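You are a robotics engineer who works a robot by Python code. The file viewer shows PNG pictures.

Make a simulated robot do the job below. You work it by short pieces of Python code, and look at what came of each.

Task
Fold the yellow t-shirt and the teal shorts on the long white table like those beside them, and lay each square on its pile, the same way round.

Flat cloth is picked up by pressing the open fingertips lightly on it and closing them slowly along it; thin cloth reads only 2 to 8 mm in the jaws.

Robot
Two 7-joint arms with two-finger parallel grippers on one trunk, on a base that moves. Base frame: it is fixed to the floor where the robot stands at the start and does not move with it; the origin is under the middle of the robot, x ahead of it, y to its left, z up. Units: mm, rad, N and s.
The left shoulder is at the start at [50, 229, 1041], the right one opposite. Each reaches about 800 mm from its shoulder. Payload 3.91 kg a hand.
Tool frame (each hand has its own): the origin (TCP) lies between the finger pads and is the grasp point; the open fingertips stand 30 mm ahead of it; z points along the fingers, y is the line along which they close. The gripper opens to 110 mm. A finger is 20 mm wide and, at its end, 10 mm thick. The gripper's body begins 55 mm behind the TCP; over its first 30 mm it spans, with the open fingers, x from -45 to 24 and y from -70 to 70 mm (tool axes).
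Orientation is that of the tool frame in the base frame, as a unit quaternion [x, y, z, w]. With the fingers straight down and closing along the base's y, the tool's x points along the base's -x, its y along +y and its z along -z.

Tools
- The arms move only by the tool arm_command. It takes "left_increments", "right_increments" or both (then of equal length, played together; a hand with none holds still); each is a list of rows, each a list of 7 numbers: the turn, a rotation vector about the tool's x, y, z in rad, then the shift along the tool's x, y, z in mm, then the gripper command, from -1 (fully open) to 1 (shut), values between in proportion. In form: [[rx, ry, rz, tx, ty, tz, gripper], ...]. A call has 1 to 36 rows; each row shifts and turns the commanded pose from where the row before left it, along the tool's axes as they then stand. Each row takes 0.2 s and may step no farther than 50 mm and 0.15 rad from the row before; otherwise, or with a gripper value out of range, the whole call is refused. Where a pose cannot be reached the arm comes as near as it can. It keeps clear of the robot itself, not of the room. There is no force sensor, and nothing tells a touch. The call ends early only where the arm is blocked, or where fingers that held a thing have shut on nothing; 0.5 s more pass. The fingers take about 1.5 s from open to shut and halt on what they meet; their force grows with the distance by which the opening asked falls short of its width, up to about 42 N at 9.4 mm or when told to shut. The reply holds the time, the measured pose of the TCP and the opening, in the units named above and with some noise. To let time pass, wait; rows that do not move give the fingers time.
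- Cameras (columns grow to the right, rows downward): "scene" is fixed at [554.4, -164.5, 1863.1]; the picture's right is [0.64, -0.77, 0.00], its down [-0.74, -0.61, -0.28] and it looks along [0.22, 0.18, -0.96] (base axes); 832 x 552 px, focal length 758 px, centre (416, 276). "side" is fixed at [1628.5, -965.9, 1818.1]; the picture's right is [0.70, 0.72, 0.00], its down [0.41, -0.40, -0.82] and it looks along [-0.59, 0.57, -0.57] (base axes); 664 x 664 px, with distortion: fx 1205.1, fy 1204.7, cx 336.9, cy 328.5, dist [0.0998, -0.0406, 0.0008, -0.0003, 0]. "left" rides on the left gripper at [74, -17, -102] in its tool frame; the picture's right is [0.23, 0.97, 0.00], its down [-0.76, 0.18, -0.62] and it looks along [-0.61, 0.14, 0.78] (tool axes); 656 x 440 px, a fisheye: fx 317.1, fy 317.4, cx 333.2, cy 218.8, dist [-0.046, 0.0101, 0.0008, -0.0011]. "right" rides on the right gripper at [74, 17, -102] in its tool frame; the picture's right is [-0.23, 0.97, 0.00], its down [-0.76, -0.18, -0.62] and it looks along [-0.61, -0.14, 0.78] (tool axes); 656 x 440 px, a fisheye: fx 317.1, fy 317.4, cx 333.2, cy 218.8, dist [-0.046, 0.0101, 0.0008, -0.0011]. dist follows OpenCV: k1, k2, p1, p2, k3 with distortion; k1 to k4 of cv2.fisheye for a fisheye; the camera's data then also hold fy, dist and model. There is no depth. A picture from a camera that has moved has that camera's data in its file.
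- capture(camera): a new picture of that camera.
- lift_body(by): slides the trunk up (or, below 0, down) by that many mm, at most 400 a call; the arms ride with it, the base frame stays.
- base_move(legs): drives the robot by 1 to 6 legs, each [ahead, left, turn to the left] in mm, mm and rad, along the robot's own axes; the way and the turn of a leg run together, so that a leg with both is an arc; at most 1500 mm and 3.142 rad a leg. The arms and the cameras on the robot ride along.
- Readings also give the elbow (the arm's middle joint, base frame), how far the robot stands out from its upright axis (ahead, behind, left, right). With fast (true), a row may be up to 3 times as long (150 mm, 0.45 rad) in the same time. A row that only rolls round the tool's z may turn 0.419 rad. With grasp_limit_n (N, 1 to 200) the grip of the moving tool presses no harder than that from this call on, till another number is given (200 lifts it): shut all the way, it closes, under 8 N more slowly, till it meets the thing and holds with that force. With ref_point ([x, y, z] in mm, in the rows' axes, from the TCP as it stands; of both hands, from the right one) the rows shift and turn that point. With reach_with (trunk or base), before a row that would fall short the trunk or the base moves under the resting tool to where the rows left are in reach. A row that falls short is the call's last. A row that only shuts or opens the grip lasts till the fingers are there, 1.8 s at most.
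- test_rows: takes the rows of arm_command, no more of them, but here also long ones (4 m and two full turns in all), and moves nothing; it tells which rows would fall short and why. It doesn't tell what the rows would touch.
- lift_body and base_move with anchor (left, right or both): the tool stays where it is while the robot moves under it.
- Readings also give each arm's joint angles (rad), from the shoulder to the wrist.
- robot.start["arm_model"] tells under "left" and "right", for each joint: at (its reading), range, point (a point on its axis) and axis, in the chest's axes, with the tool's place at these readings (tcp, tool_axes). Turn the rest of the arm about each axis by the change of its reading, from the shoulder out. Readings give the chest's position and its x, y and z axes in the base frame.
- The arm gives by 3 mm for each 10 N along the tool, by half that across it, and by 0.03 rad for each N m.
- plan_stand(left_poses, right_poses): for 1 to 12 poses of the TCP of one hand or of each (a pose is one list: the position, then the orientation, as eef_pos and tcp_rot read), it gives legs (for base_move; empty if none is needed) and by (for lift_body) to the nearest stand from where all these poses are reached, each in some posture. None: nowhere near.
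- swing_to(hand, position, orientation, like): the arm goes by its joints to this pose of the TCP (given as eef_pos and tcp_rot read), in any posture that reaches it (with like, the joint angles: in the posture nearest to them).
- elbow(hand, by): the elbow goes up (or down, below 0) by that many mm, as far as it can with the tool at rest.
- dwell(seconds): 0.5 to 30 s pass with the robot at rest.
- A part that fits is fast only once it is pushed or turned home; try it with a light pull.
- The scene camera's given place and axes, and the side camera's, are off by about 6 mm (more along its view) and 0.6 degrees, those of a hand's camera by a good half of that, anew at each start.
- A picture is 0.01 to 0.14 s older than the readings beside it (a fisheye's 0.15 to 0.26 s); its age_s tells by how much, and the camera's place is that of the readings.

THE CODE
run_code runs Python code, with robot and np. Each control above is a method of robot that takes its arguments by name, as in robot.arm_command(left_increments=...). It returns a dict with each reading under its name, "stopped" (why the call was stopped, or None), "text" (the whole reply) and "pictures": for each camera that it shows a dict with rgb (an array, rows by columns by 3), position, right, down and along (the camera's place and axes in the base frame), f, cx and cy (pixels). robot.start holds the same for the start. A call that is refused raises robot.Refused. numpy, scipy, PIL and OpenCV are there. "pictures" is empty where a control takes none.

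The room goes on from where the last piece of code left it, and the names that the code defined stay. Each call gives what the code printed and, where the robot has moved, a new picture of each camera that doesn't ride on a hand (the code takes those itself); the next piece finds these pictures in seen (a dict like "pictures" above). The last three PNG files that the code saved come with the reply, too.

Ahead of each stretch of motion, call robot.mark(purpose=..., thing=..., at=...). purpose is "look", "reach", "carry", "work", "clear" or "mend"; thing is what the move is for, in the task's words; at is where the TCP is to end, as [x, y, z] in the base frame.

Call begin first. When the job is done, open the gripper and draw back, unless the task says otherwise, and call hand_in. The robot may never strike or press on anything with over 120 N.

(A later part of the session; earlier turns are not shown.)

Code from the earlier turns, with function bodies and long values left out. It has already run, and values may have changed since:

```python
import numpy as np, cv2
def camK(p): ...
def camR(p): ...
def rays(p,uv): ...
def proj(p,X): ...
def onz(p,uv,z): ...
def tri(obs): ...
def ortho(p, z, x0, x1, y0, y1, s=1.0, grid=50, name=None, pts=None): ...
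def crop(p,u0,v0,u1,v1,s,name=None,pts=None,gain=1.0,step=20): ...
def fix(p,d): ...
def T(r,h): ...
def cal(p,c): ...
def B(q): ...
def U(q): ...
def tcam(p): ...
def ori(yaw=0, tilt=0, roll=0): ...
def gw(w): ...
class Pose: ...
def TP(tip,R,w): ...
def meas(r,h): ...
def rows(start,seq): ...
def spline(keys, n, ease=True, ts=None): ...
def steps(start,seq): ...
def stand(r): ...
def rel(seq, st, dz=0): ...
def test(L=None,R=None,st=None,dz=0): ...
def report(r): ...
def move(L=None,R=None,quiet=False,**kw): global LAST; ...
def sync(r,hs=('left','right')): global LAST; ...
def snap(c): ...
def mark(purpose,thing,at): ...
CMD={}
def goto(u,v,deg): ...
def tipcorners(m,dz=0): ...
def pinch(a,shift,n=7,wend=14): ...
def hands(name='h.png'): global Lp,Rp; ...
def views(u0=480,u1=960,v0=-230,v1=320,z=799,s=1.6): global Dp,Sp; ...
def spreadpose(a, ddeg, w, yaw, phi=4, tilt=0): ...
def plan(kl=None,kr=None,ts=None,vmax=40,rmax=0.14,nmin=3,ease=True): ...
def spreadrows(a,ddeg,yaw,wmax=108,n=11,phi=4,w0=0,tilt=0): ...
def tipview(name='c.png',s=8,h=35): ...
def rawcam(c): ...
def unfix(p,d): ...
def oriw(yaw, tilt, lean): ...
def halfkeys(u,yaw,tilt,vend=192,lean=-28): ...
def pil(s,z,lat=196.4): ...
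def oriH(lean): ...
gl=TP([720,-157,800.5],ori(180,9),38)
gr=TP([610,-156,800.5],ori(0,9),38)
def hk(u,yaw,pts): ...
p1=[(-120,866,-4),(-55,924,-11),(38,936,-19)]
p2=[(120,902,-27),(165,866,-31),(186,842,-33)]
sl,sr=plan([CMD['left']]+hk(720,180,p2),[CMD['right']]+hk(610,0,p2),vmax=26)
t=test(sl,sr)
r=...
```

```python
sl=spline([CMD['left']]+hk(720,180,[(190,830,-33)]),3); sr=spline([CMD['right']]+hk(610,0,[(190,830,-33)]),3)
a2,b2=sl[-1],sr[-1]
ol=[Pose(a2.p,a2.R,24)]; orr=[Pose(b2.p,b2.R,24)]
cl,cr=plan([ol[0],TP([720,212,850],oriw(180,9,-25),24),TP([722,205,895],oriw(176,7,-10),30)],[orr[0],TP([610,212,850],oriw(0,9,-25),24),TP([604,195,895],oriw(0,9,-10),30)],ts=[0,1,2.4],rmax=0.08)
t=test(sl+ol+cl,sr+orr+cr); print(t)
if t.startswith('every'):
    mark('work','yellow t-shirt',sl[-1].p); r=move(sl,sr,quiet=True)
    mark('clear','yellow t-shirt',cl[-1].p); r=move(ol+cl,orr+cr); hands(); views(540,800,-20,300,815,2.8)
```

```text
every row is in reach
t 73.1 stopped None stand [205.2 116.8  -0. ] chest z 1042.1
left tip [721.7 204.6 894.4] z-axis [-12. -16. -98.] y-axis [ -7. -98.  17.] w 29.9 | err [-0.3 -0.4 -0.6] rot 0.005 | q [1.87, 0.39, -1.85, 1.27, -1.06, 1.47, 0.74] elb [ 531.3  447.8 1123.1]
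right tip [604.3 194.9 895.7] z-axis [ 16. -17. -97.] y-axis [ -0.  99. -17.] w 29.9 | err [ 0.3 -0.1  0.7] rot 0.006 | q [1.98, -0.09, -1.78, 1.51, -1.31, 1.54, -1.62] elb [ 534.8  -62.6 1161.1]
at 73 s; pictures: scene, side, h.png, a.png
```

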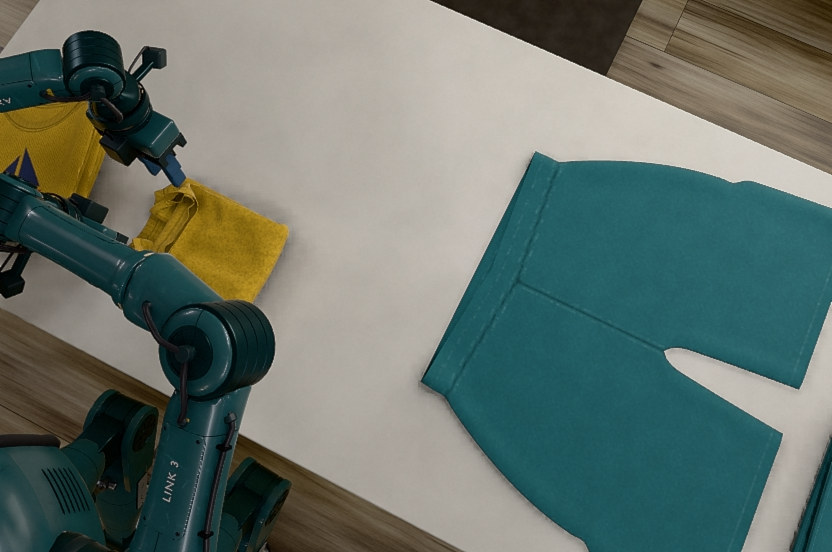

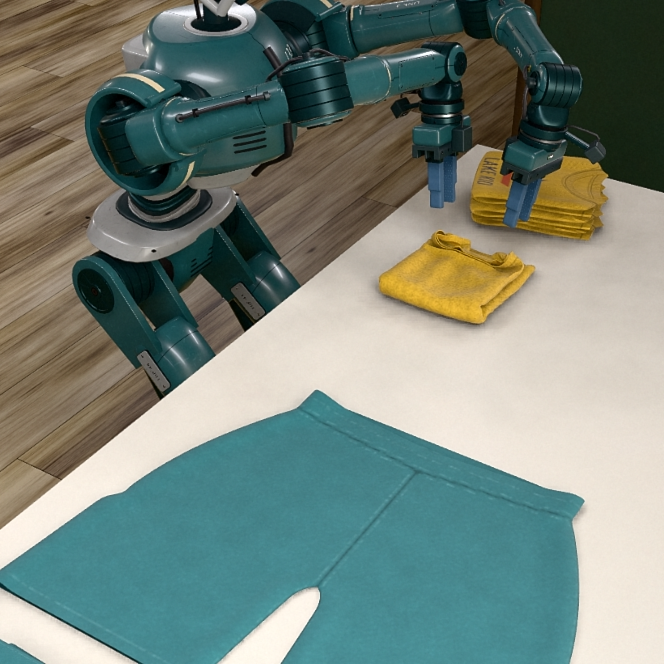

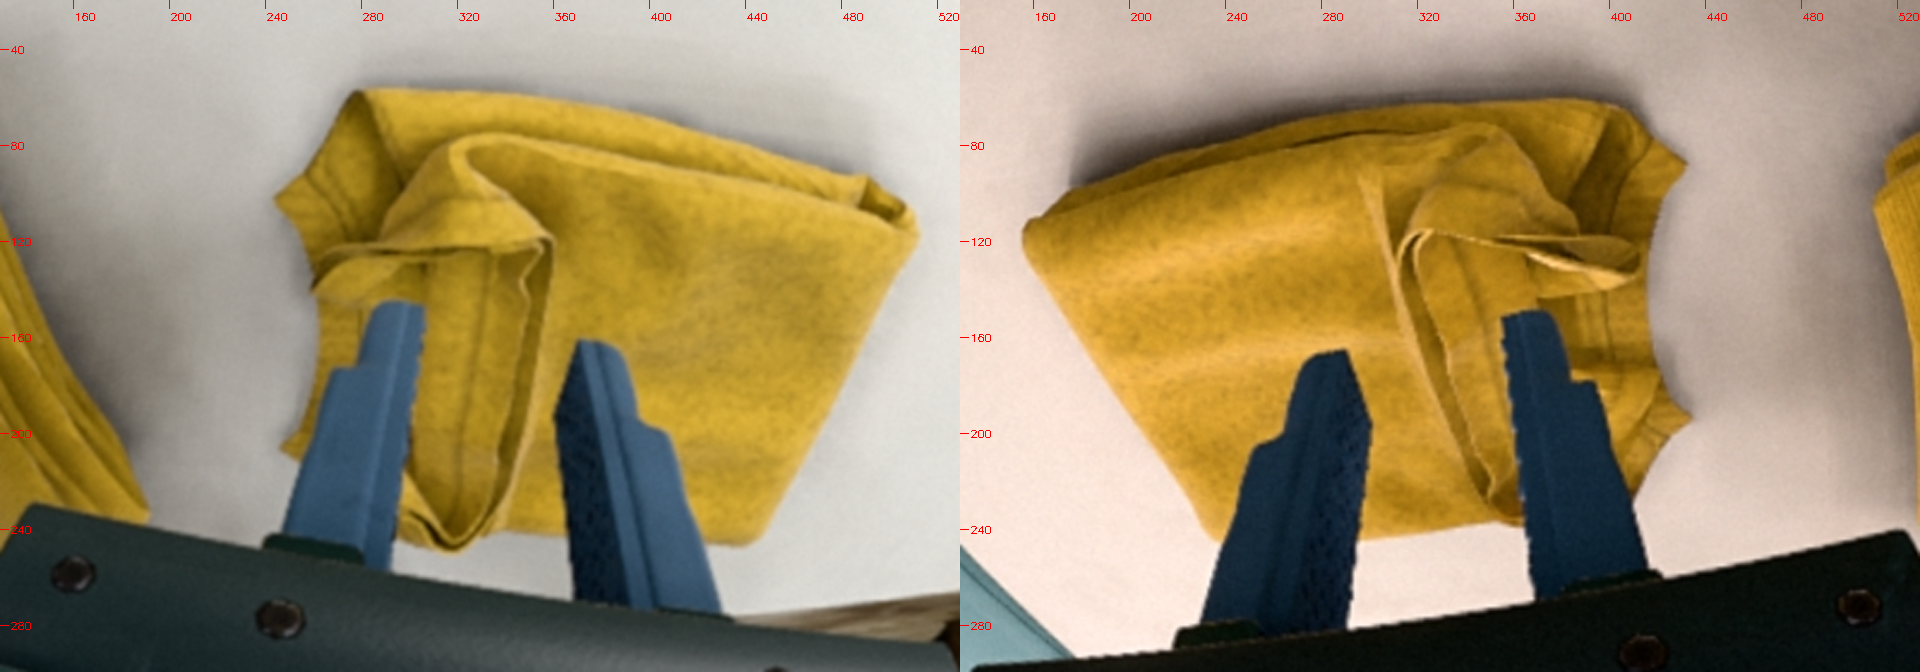

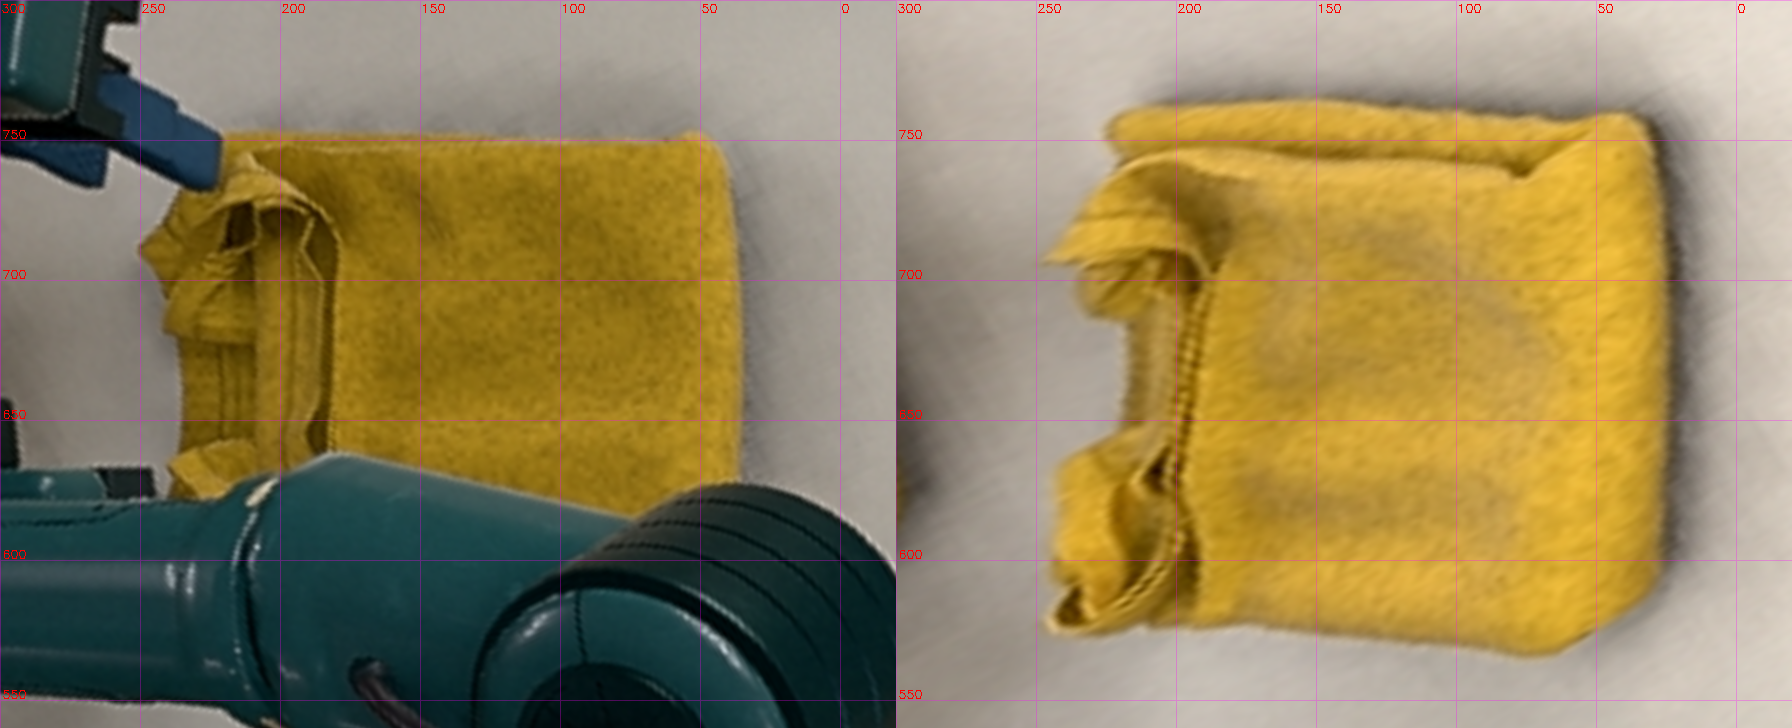

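```python
aL=np.array([714,135,809.]); aR=np.array([612,135,809.])
l0=spreadpose(aL,90,0,180,4,11); r0=spreadpose(aR,90,0,0,4,11)
a=CMD['left']; b=CMD['right']
sl,sr=plan([a,spreadpose(aL+[2,8,52],90,0,180,4,11),l0],[b,spreadpose(aR+[-2,8,52],90,0,0,4,11),r0],vmax=22)
fl=spreadrows(aL,90,180,106,11,4,0,11); fr=spreadrows(aR,90,0,106,11,4,0,11)
t=test(sl+fl,sr+fr); print(len(sl),t)
if t.startswith('every'):
    mark('work','yellow t-shirt',fl[-1].p); r=move(sl,sr)
    r=move(fl,fr); hands(); views(540,800,-20,300,815,2.8)
```

```text
8 every row is in reach
t 75.0 stopped None stand [205.2 116.8  -0. ] chest z 1042.0
left tip [713.5 140.  809.9] z-axis [-19.   7. -98.] y-axis [   0. -100.   -7.] w 0.0 | err [-0.5  0.   0.6] rot 0.003 | q [1.73, 0.04, -1.96, 1.01, -1.12, 1.52, 0.89] elb [ 556.4  342.2 1085. ]
right tip [611.8 140.1 810.2] z-axis [ 19.   7. -98.] y-axis [  0. 100.   7.] w 0.0 | err [-0.2  0.1  0.9] rot 0.003 | q [1.84, 0.22, -1.9, 1.86, -1.59, 1.19, -1.5] elb [ 549.9 -160.  1118. ]
t 77.7 stopped None stand [205.2 116.8  -0. ] chest z 1041.9
left tip [713.5 192.  813.3] z-axis [-19.   6. -98.] y-axis [  -0. -100.   -6.] w 106.1 | err [-0.5 -0.9  0.2] rot 0.008 | q [1.76, 0.2, -1.96, 1.15, -1.14, 1.5, 0.86] elb [ 552.8  391.3 1094. ]
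right tip [611.4 191.8 813.6] z-axis [ 19.   7. -98.] y-axis [ -0. 100.   7.] w 105.6 | err [-0.6 -1.   0.6] rot 0.003 | q [1.82, 0.07, -1.86, 1.72, -1.56, 1.22, -1.48] elb [ 554.4 -110.6 1112.9]
at 78 s; pictures: scene, side, h.png, a.png
```

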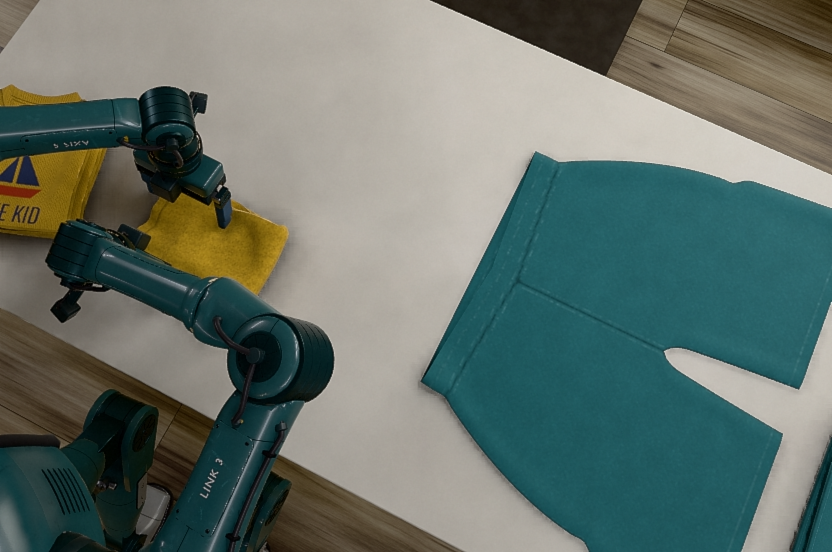

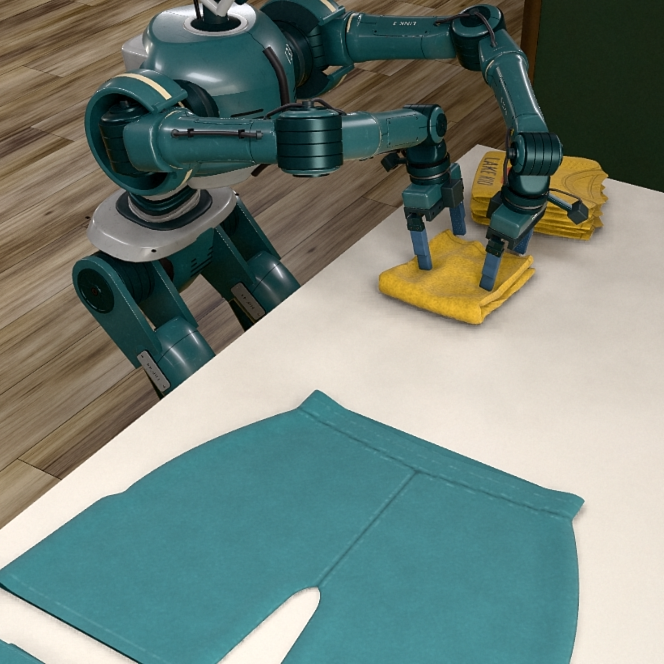

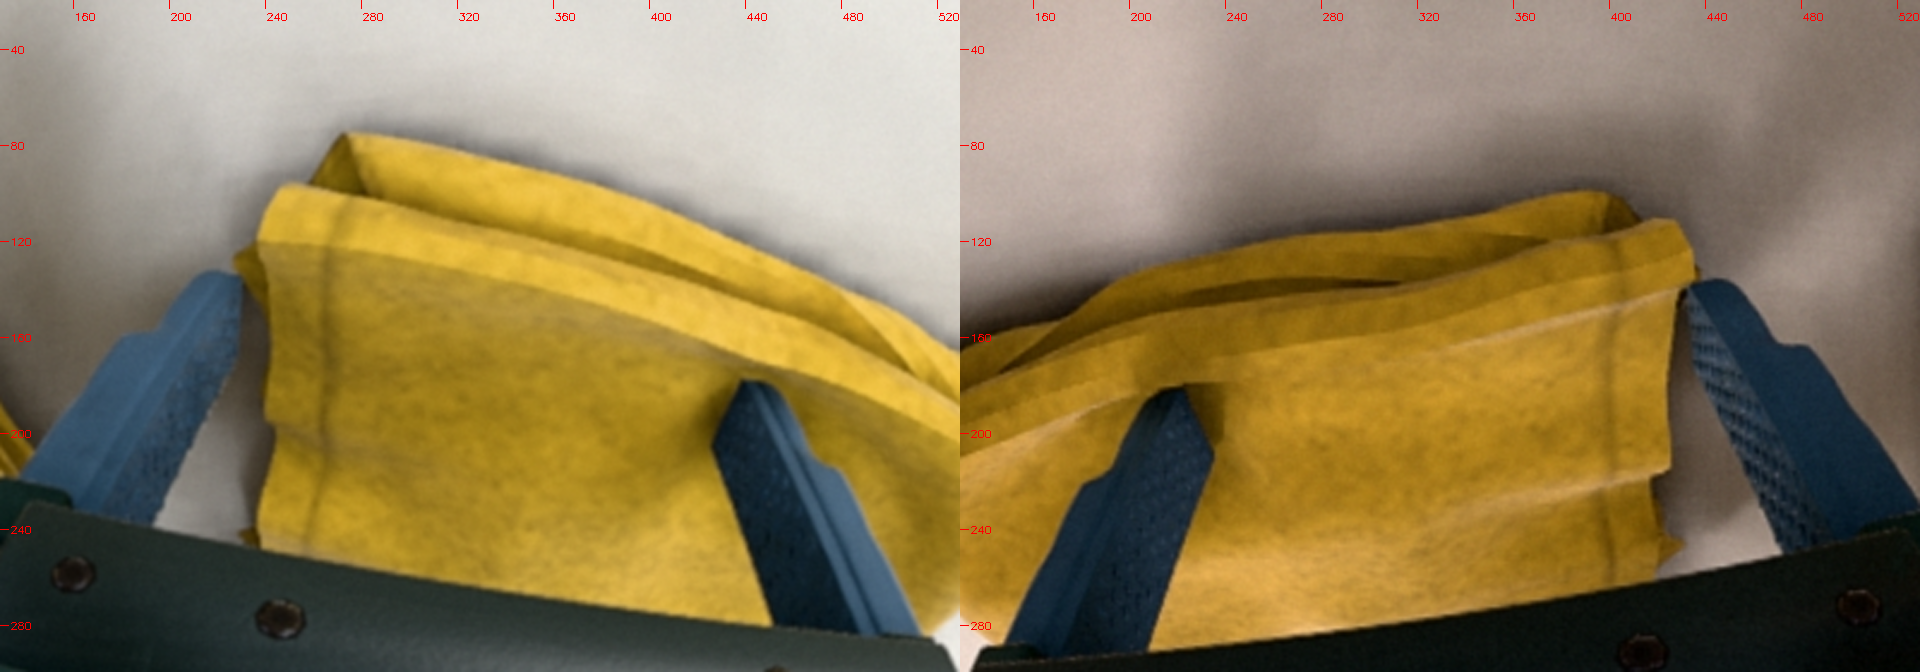

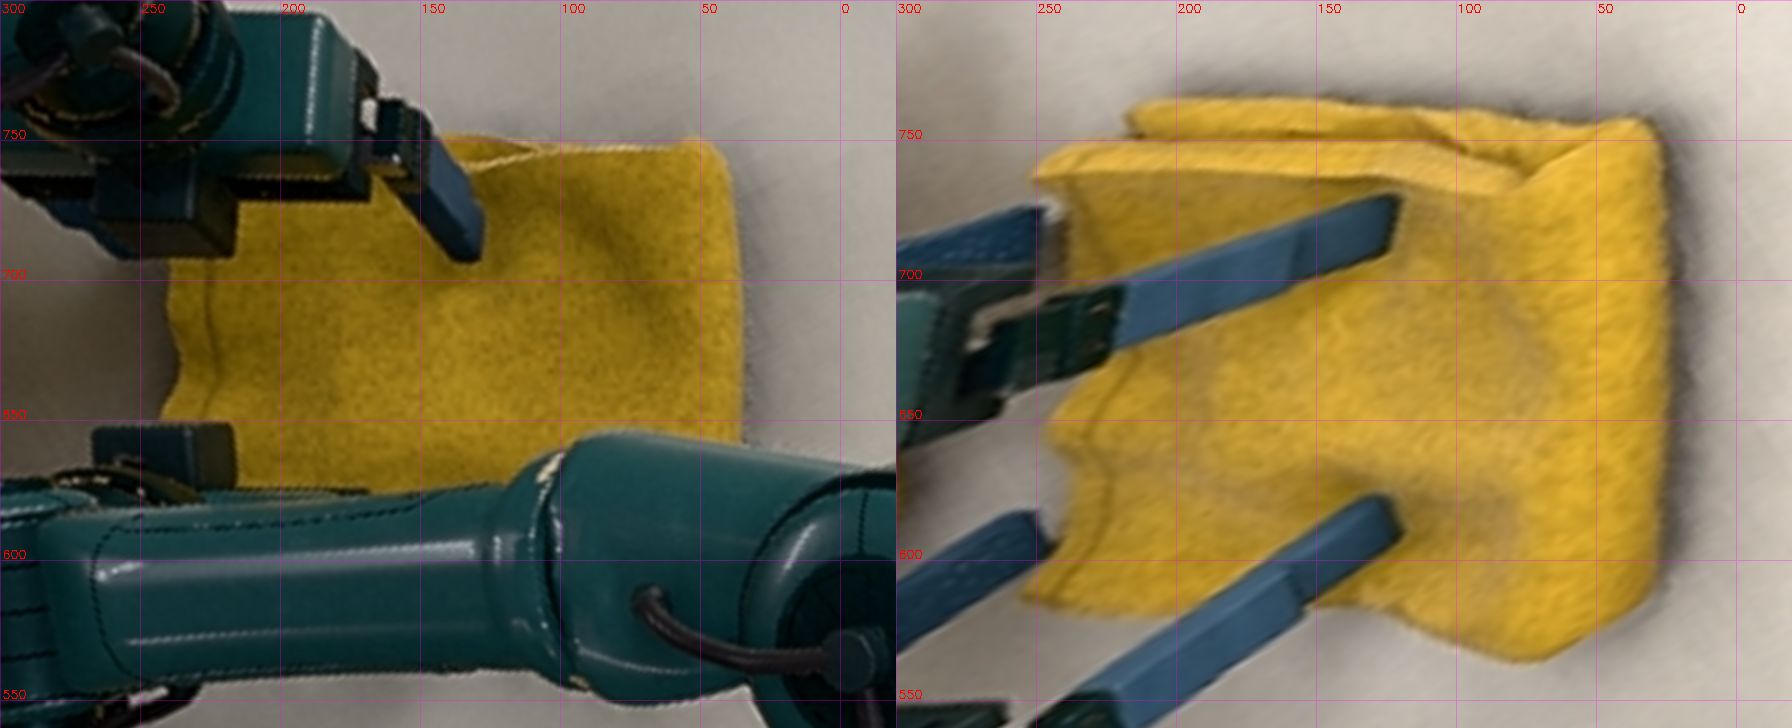

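```python
a=CMD['left']; b=CMD['right']
kl=[a,TP(a.tip+[2,4,45],ori(176,9),106),TP([700,130,895],ori(90,0),70),TP([663,53,858],ori(0,0),40)]
kr=[b,TP(b.tip+[-2,4,45],ori(0,9),106),TP([575,-60,905],ori(-25,5),80),TP([560,-170,930],ori(-45,0),60)]
sl,sr=plan(kl,kr,ts=[0,1,5,9],rmax=0.149,ease=False)
t=test(sl,sr); print(len(sl),t)
if t.startswith('every'):
    mark('reach','yellow t-shirt',sl[-1].p); r=move(sl,sr); hands(); views(540,800,-20,300,815,2.8)
```

```text
24 every row is in reach
t 83.0 stopped None stand [205.2 116.8  -0. ] chest z 1040.8
left tip [662.6  52.7 858.1] z-axis [   0.   -0. -100.] y-axis [ -0. 100.  -0.] w 40.0 | err [-0.4 -0.3  0.1] rot 0.003 | q [1.74, 0.01, -1.68, 1.31, -1.38, 1.52, -1.87] elb [ 555.9  334.1 1089.9]
right tip [ 559.9 -169.9  930.6] z-axis [   0.    0. -100.] y-axis [71. 71.  0.] w 61.6 | err [-0.1  0.1  0.6] rot 0.003 | q [2.17, 1.21, -1.87, 2.13, -1.25, 1.69, -1.44] elb [ 362.3 -392.8 1108.1]
at 83 s; pictures: scene, side, h.png, a.png
```

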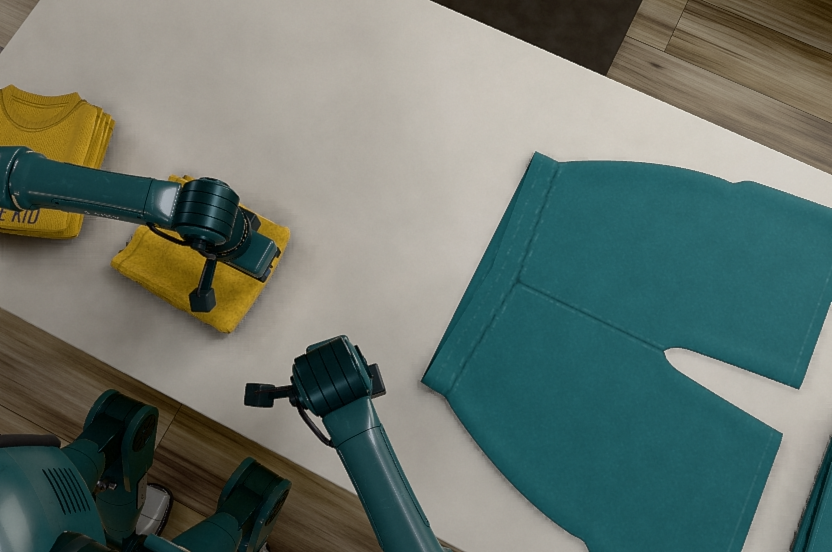

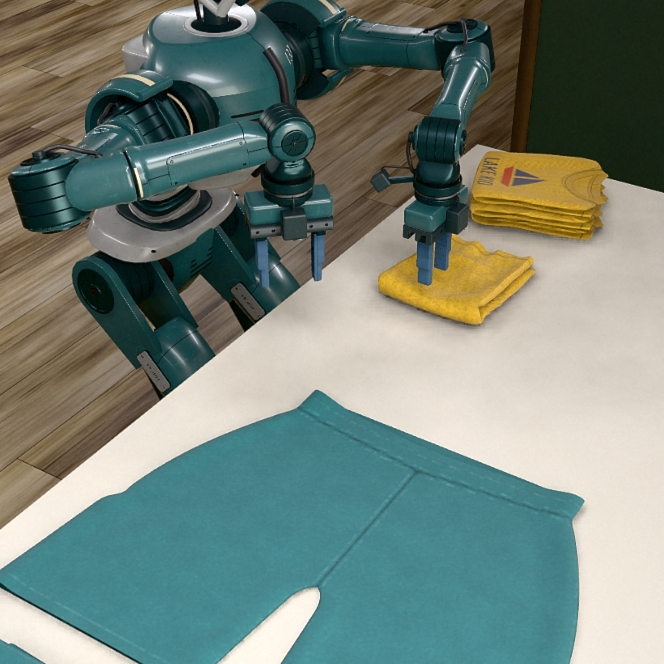

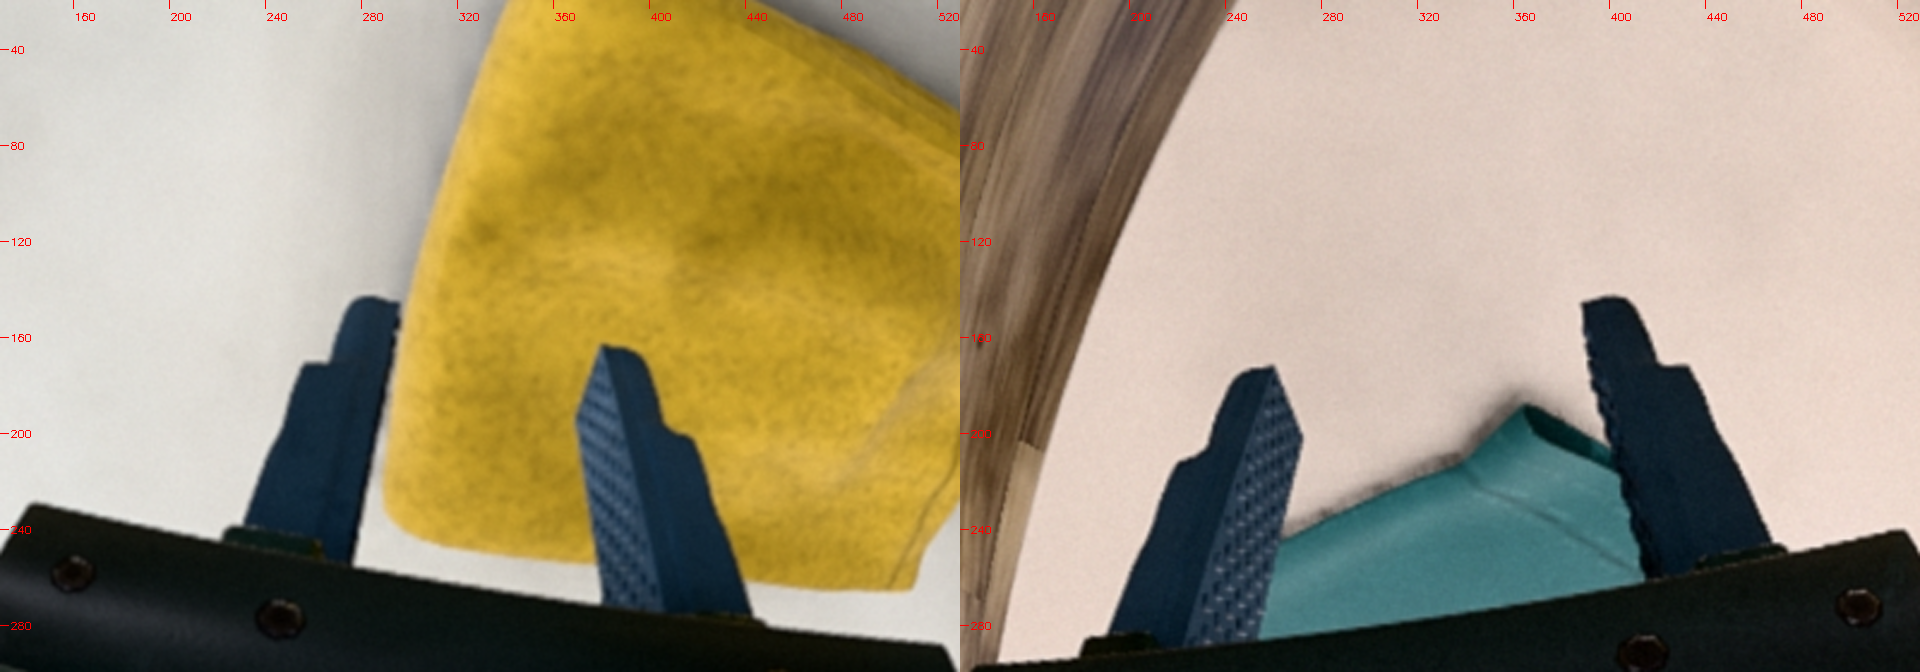

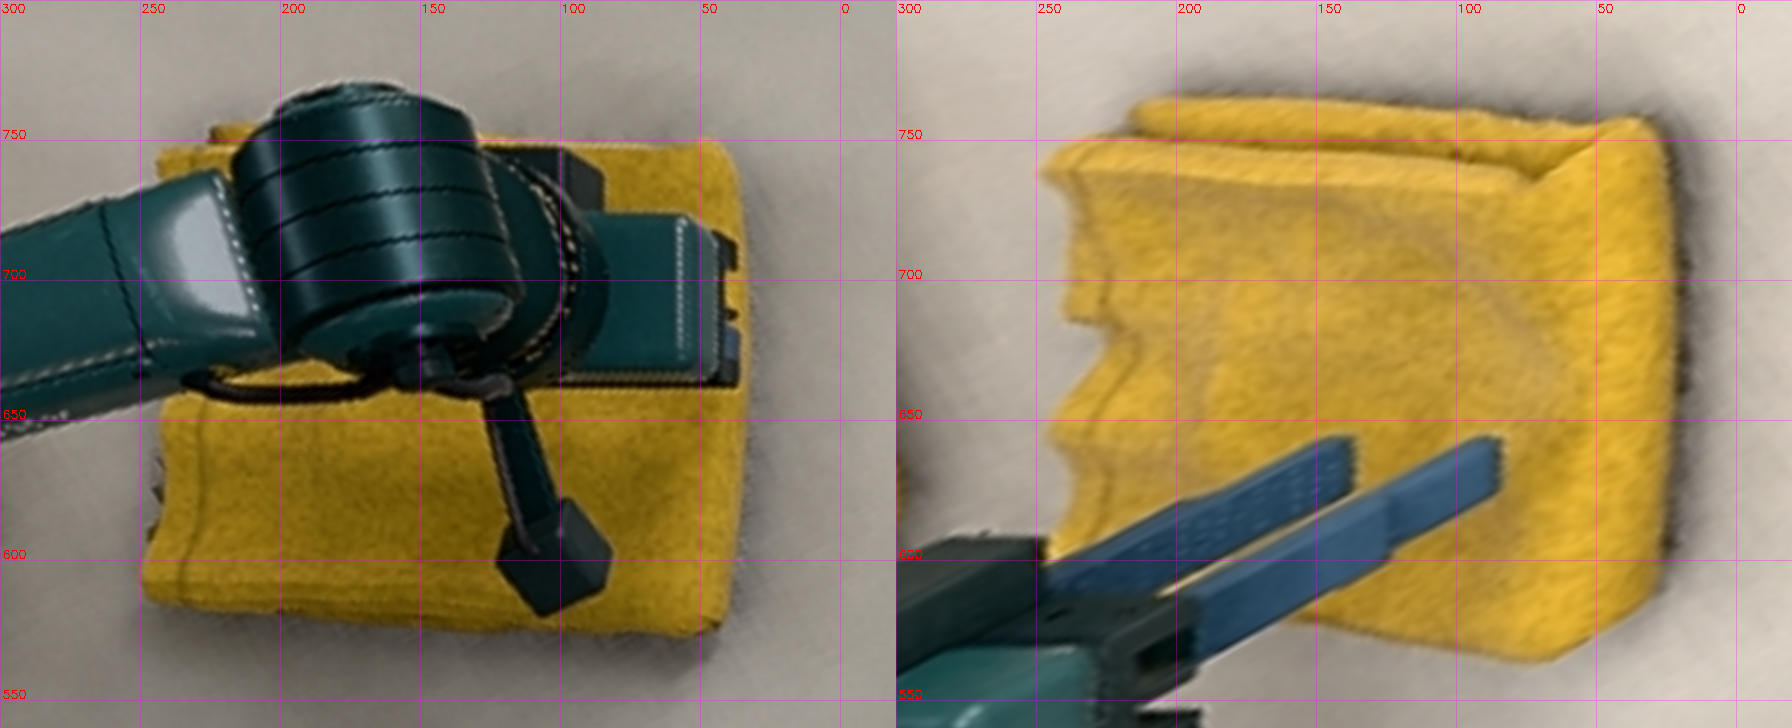

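```python
g=TP([662,48,799],oriw(0,0,3),42)
sl=spline([CMD['left'],TP([662,48,838],oriw(0,0,2),42),g],7,ts=[0,1,2.4])
mark('reach','yellow t-shirt',g.p); r=move(sl)
e=meas(r,'left').tip[2]-g.tip[2]
hands('h0.png')
if 0.8<e<7:
    mark('carry','yellow t-shirt',g.p)
    r=move(pinch(g,[0,14,0],n=6,wend=16))
hands(); views(540,800,-20,300,815,2.8)
```

```text
t 84.7 stopped None stand [205.2 116.8  -0. ] chest z 1041.0
left tip [661.2  47.5 802.6] z-axis [  -0.    5. -100.] y-axis [ -0. 100.   5.] w 43.2 | err [-0.8 -0.5  3.6] rot 0.003 | q [1.66, -0.05, -1.75, 1.25, -1.44, 1.48, -1.86] elb [ 557.1  314.1 1062.9]
right tip [ 559.  -170.2  930.7] z-axis [   0.    0. -100.] y-axis [71. 71.  0.] w 61.6 | err [-1.  -0.2  0.7] rot 0.003 | q [2.17, 1.21, -1.87, 2.13, -1.25, 1.69, -1.44] elb [ 362.1 -393.9 1108. ]
t 86.5 stopped None stand [205.2 116.7  -0. ] chest z 1040.8
left tip [661.5  59.9 803.5] z-axis [   0.    5. -100.] y-axis [  1. 100.   5.] w 8.6 | err [-0.5 -2.1  4.5] rot 0.008 | q [1.66, -0.0, -1.75, 1.31, -1.45, 1.47, -1.86] elb [ 558.4  328.2 1065. ]
right tip [ 558.9 -170.5  930.4] z-axis [   0.    0. -100.] y-axis [71. 71.  0.] w 61.6 | err [-1.1 -0.5  0.4] rot 0.003 | q [2.17, 1.21, -1.87, 2.13, -1.25, 1.69, -1.44] elb [ 362.1 -393.9 1108. ]
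at 87 s; pictures: scene, side, h0.png, h.png, a.png
```

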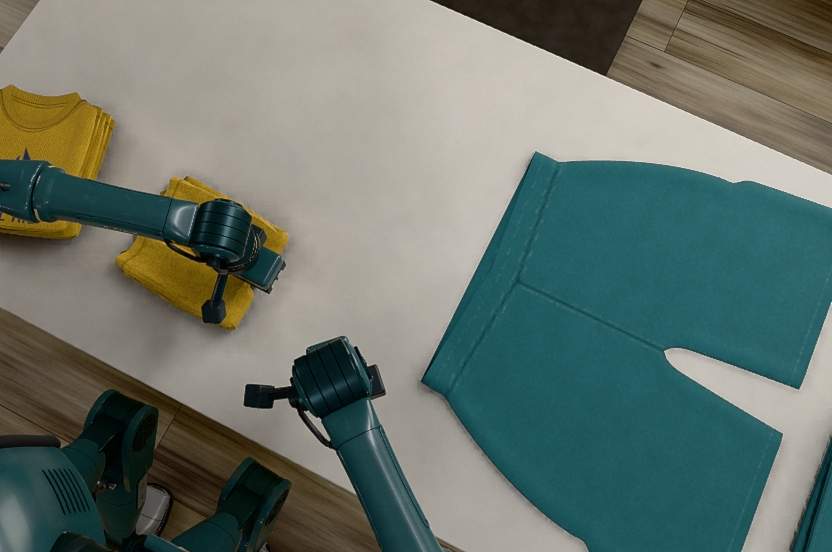

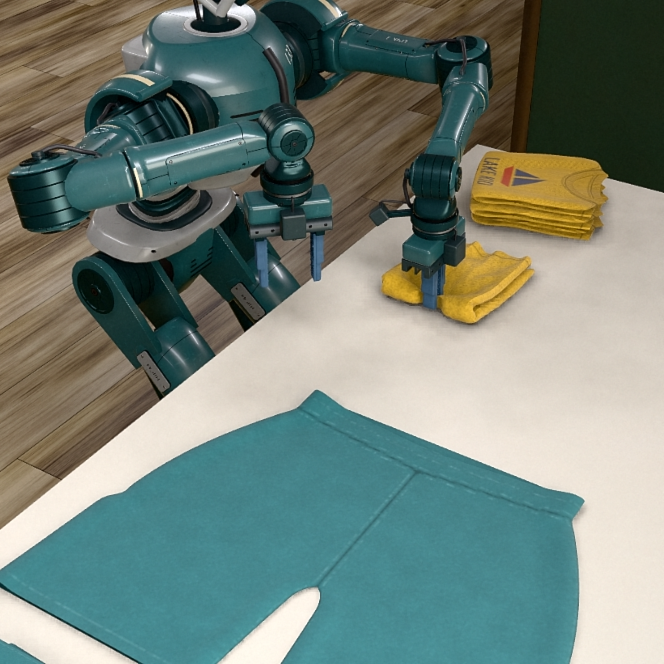

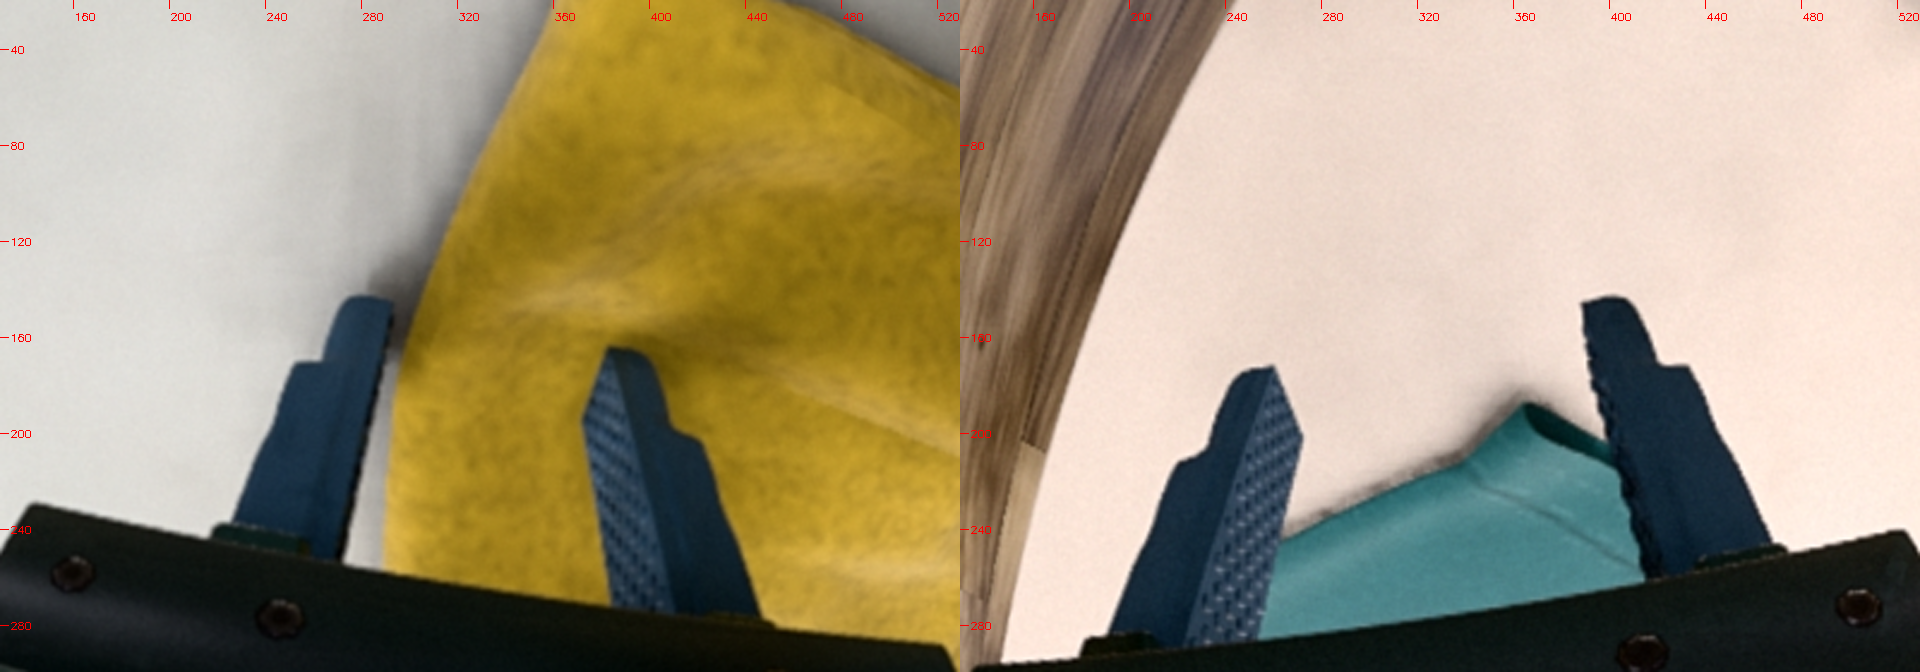

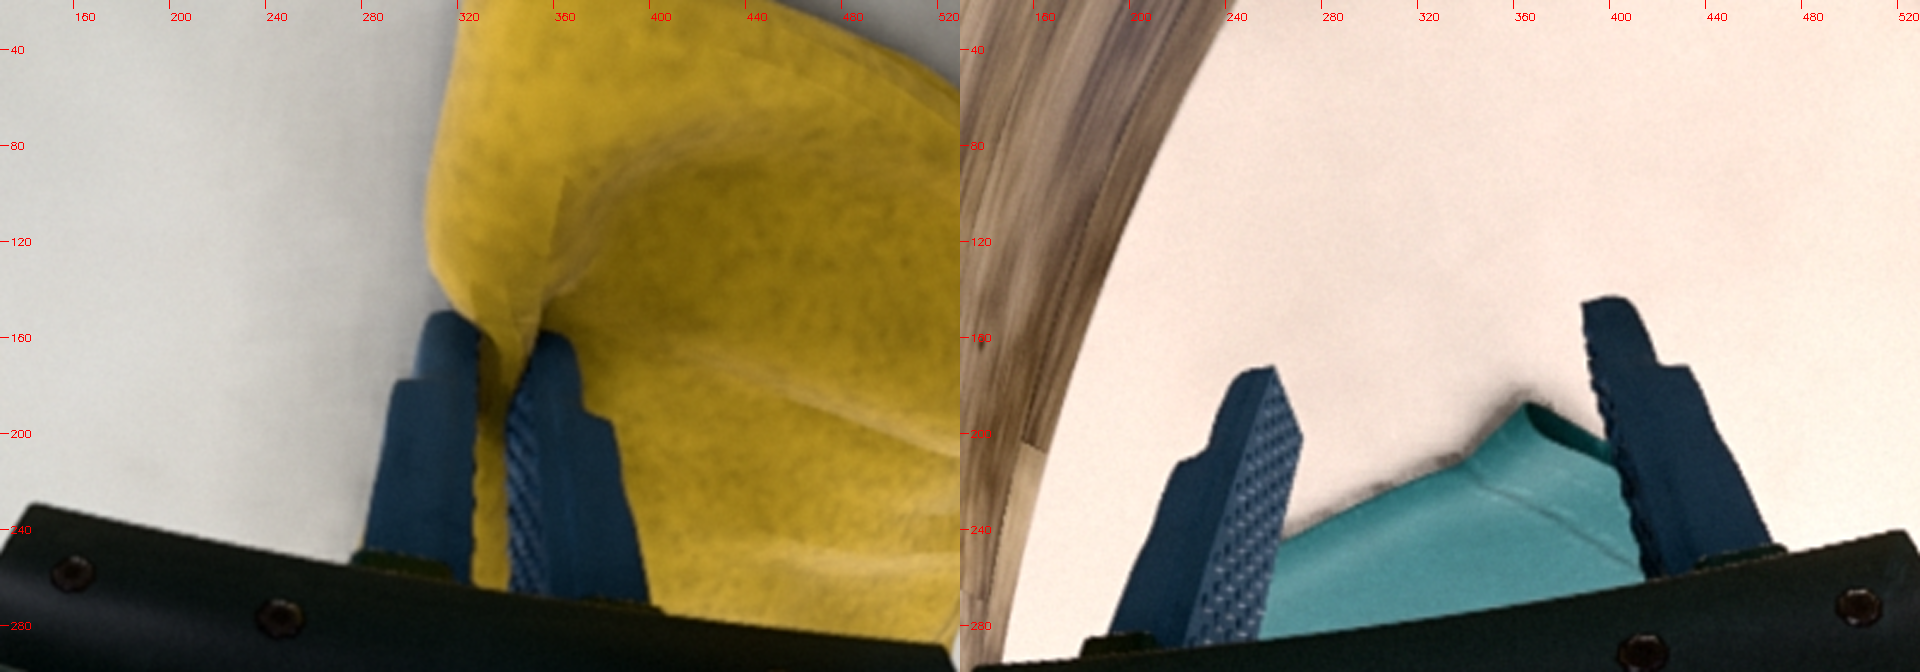

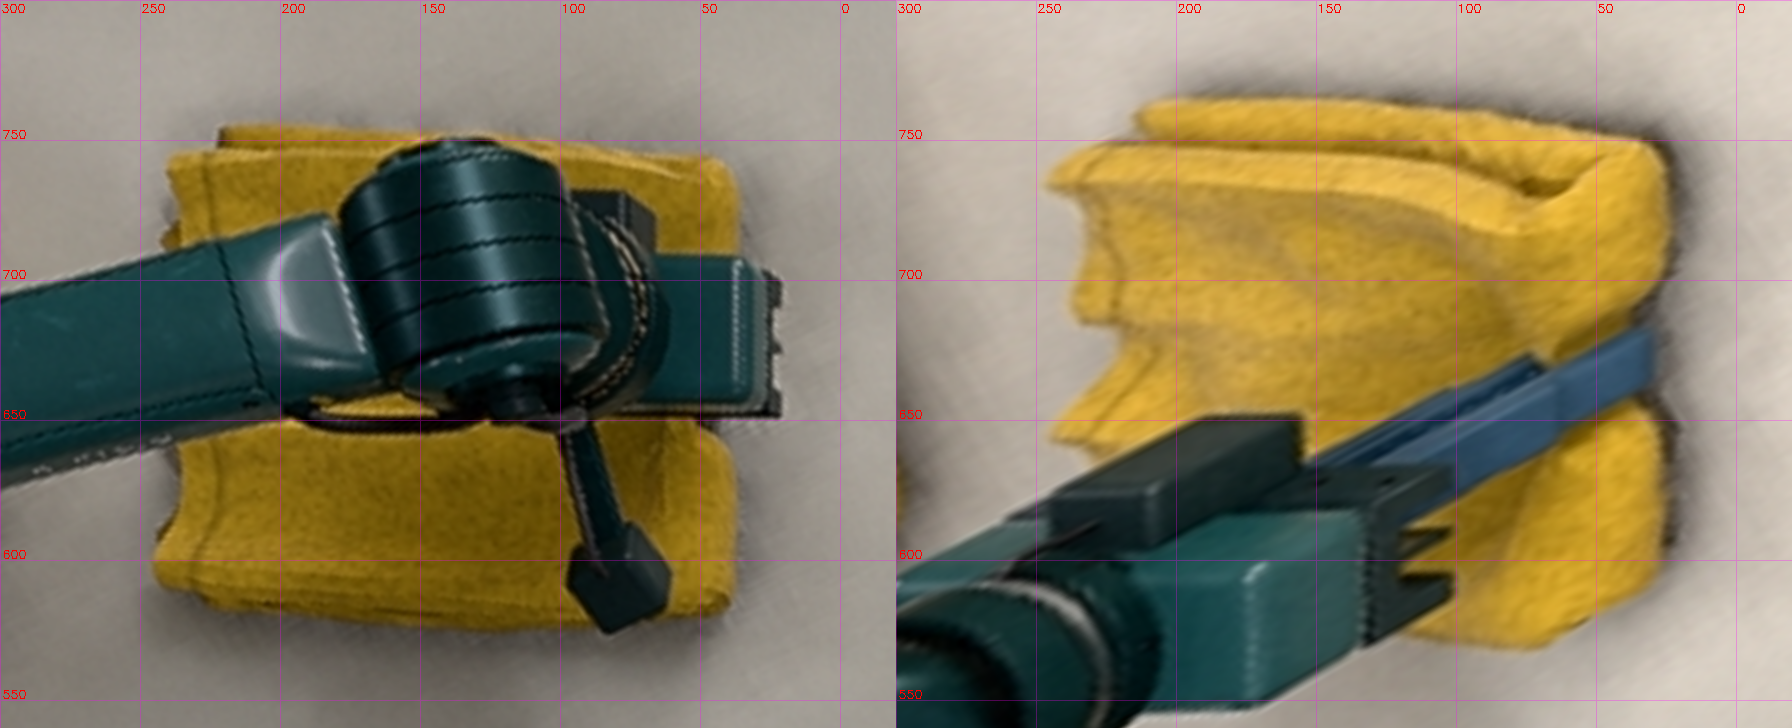

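```python
a=CMD['left']
sl,_=plan([a,TP([662,68,840],oriw(0,0,0),0),TP([662,100,915],oriw(0,0,-6),0),TP([664,160,995],oriw(2,0,-14),0),TP([672,200,1045],oriw(10,0,-18),0)],None,vmax=26)
t=test(sl); print(len(sl),t)
if t.startswith('every'):
    mark('carry','yellow t-shirt',pil(694,900)); r=move(sl); hands()
    Dp=snap('side'); crop(Dp,330,0,664,330,3.5,'a.png')
```

```text
15 every row is in reach
t 89.9 stopped None stand [205.2 116.8  -0. ] chest z 1041.0
left tip [ 671.6  200.1 1044.9] z-axis [ -1. -31. -95.] y-axis [-17.  94. -30.] w 8.1 | err [-0.4  0.1 -0.1] rot 0.005 | q [1.93, 0.54, -1.4, 1.46, -1.11, 1.67, -1.93] elb [ 505.7  491.7 1140. ]
right tip [ 559.5 -170.2  930.3] z-axis [   0.    0. -100.] y-axis [71. 71.  0.] w 61.6 | err [-0.5 -0.2  0.3] rot 0.003 | q [2.17, 1.21, -1.87, 2.13, -1.25, 1.69, -1.44] elb [ 362.1 -393.9 1108. ]
at 91 s; pictures: scene, side, h.png, a.png
```

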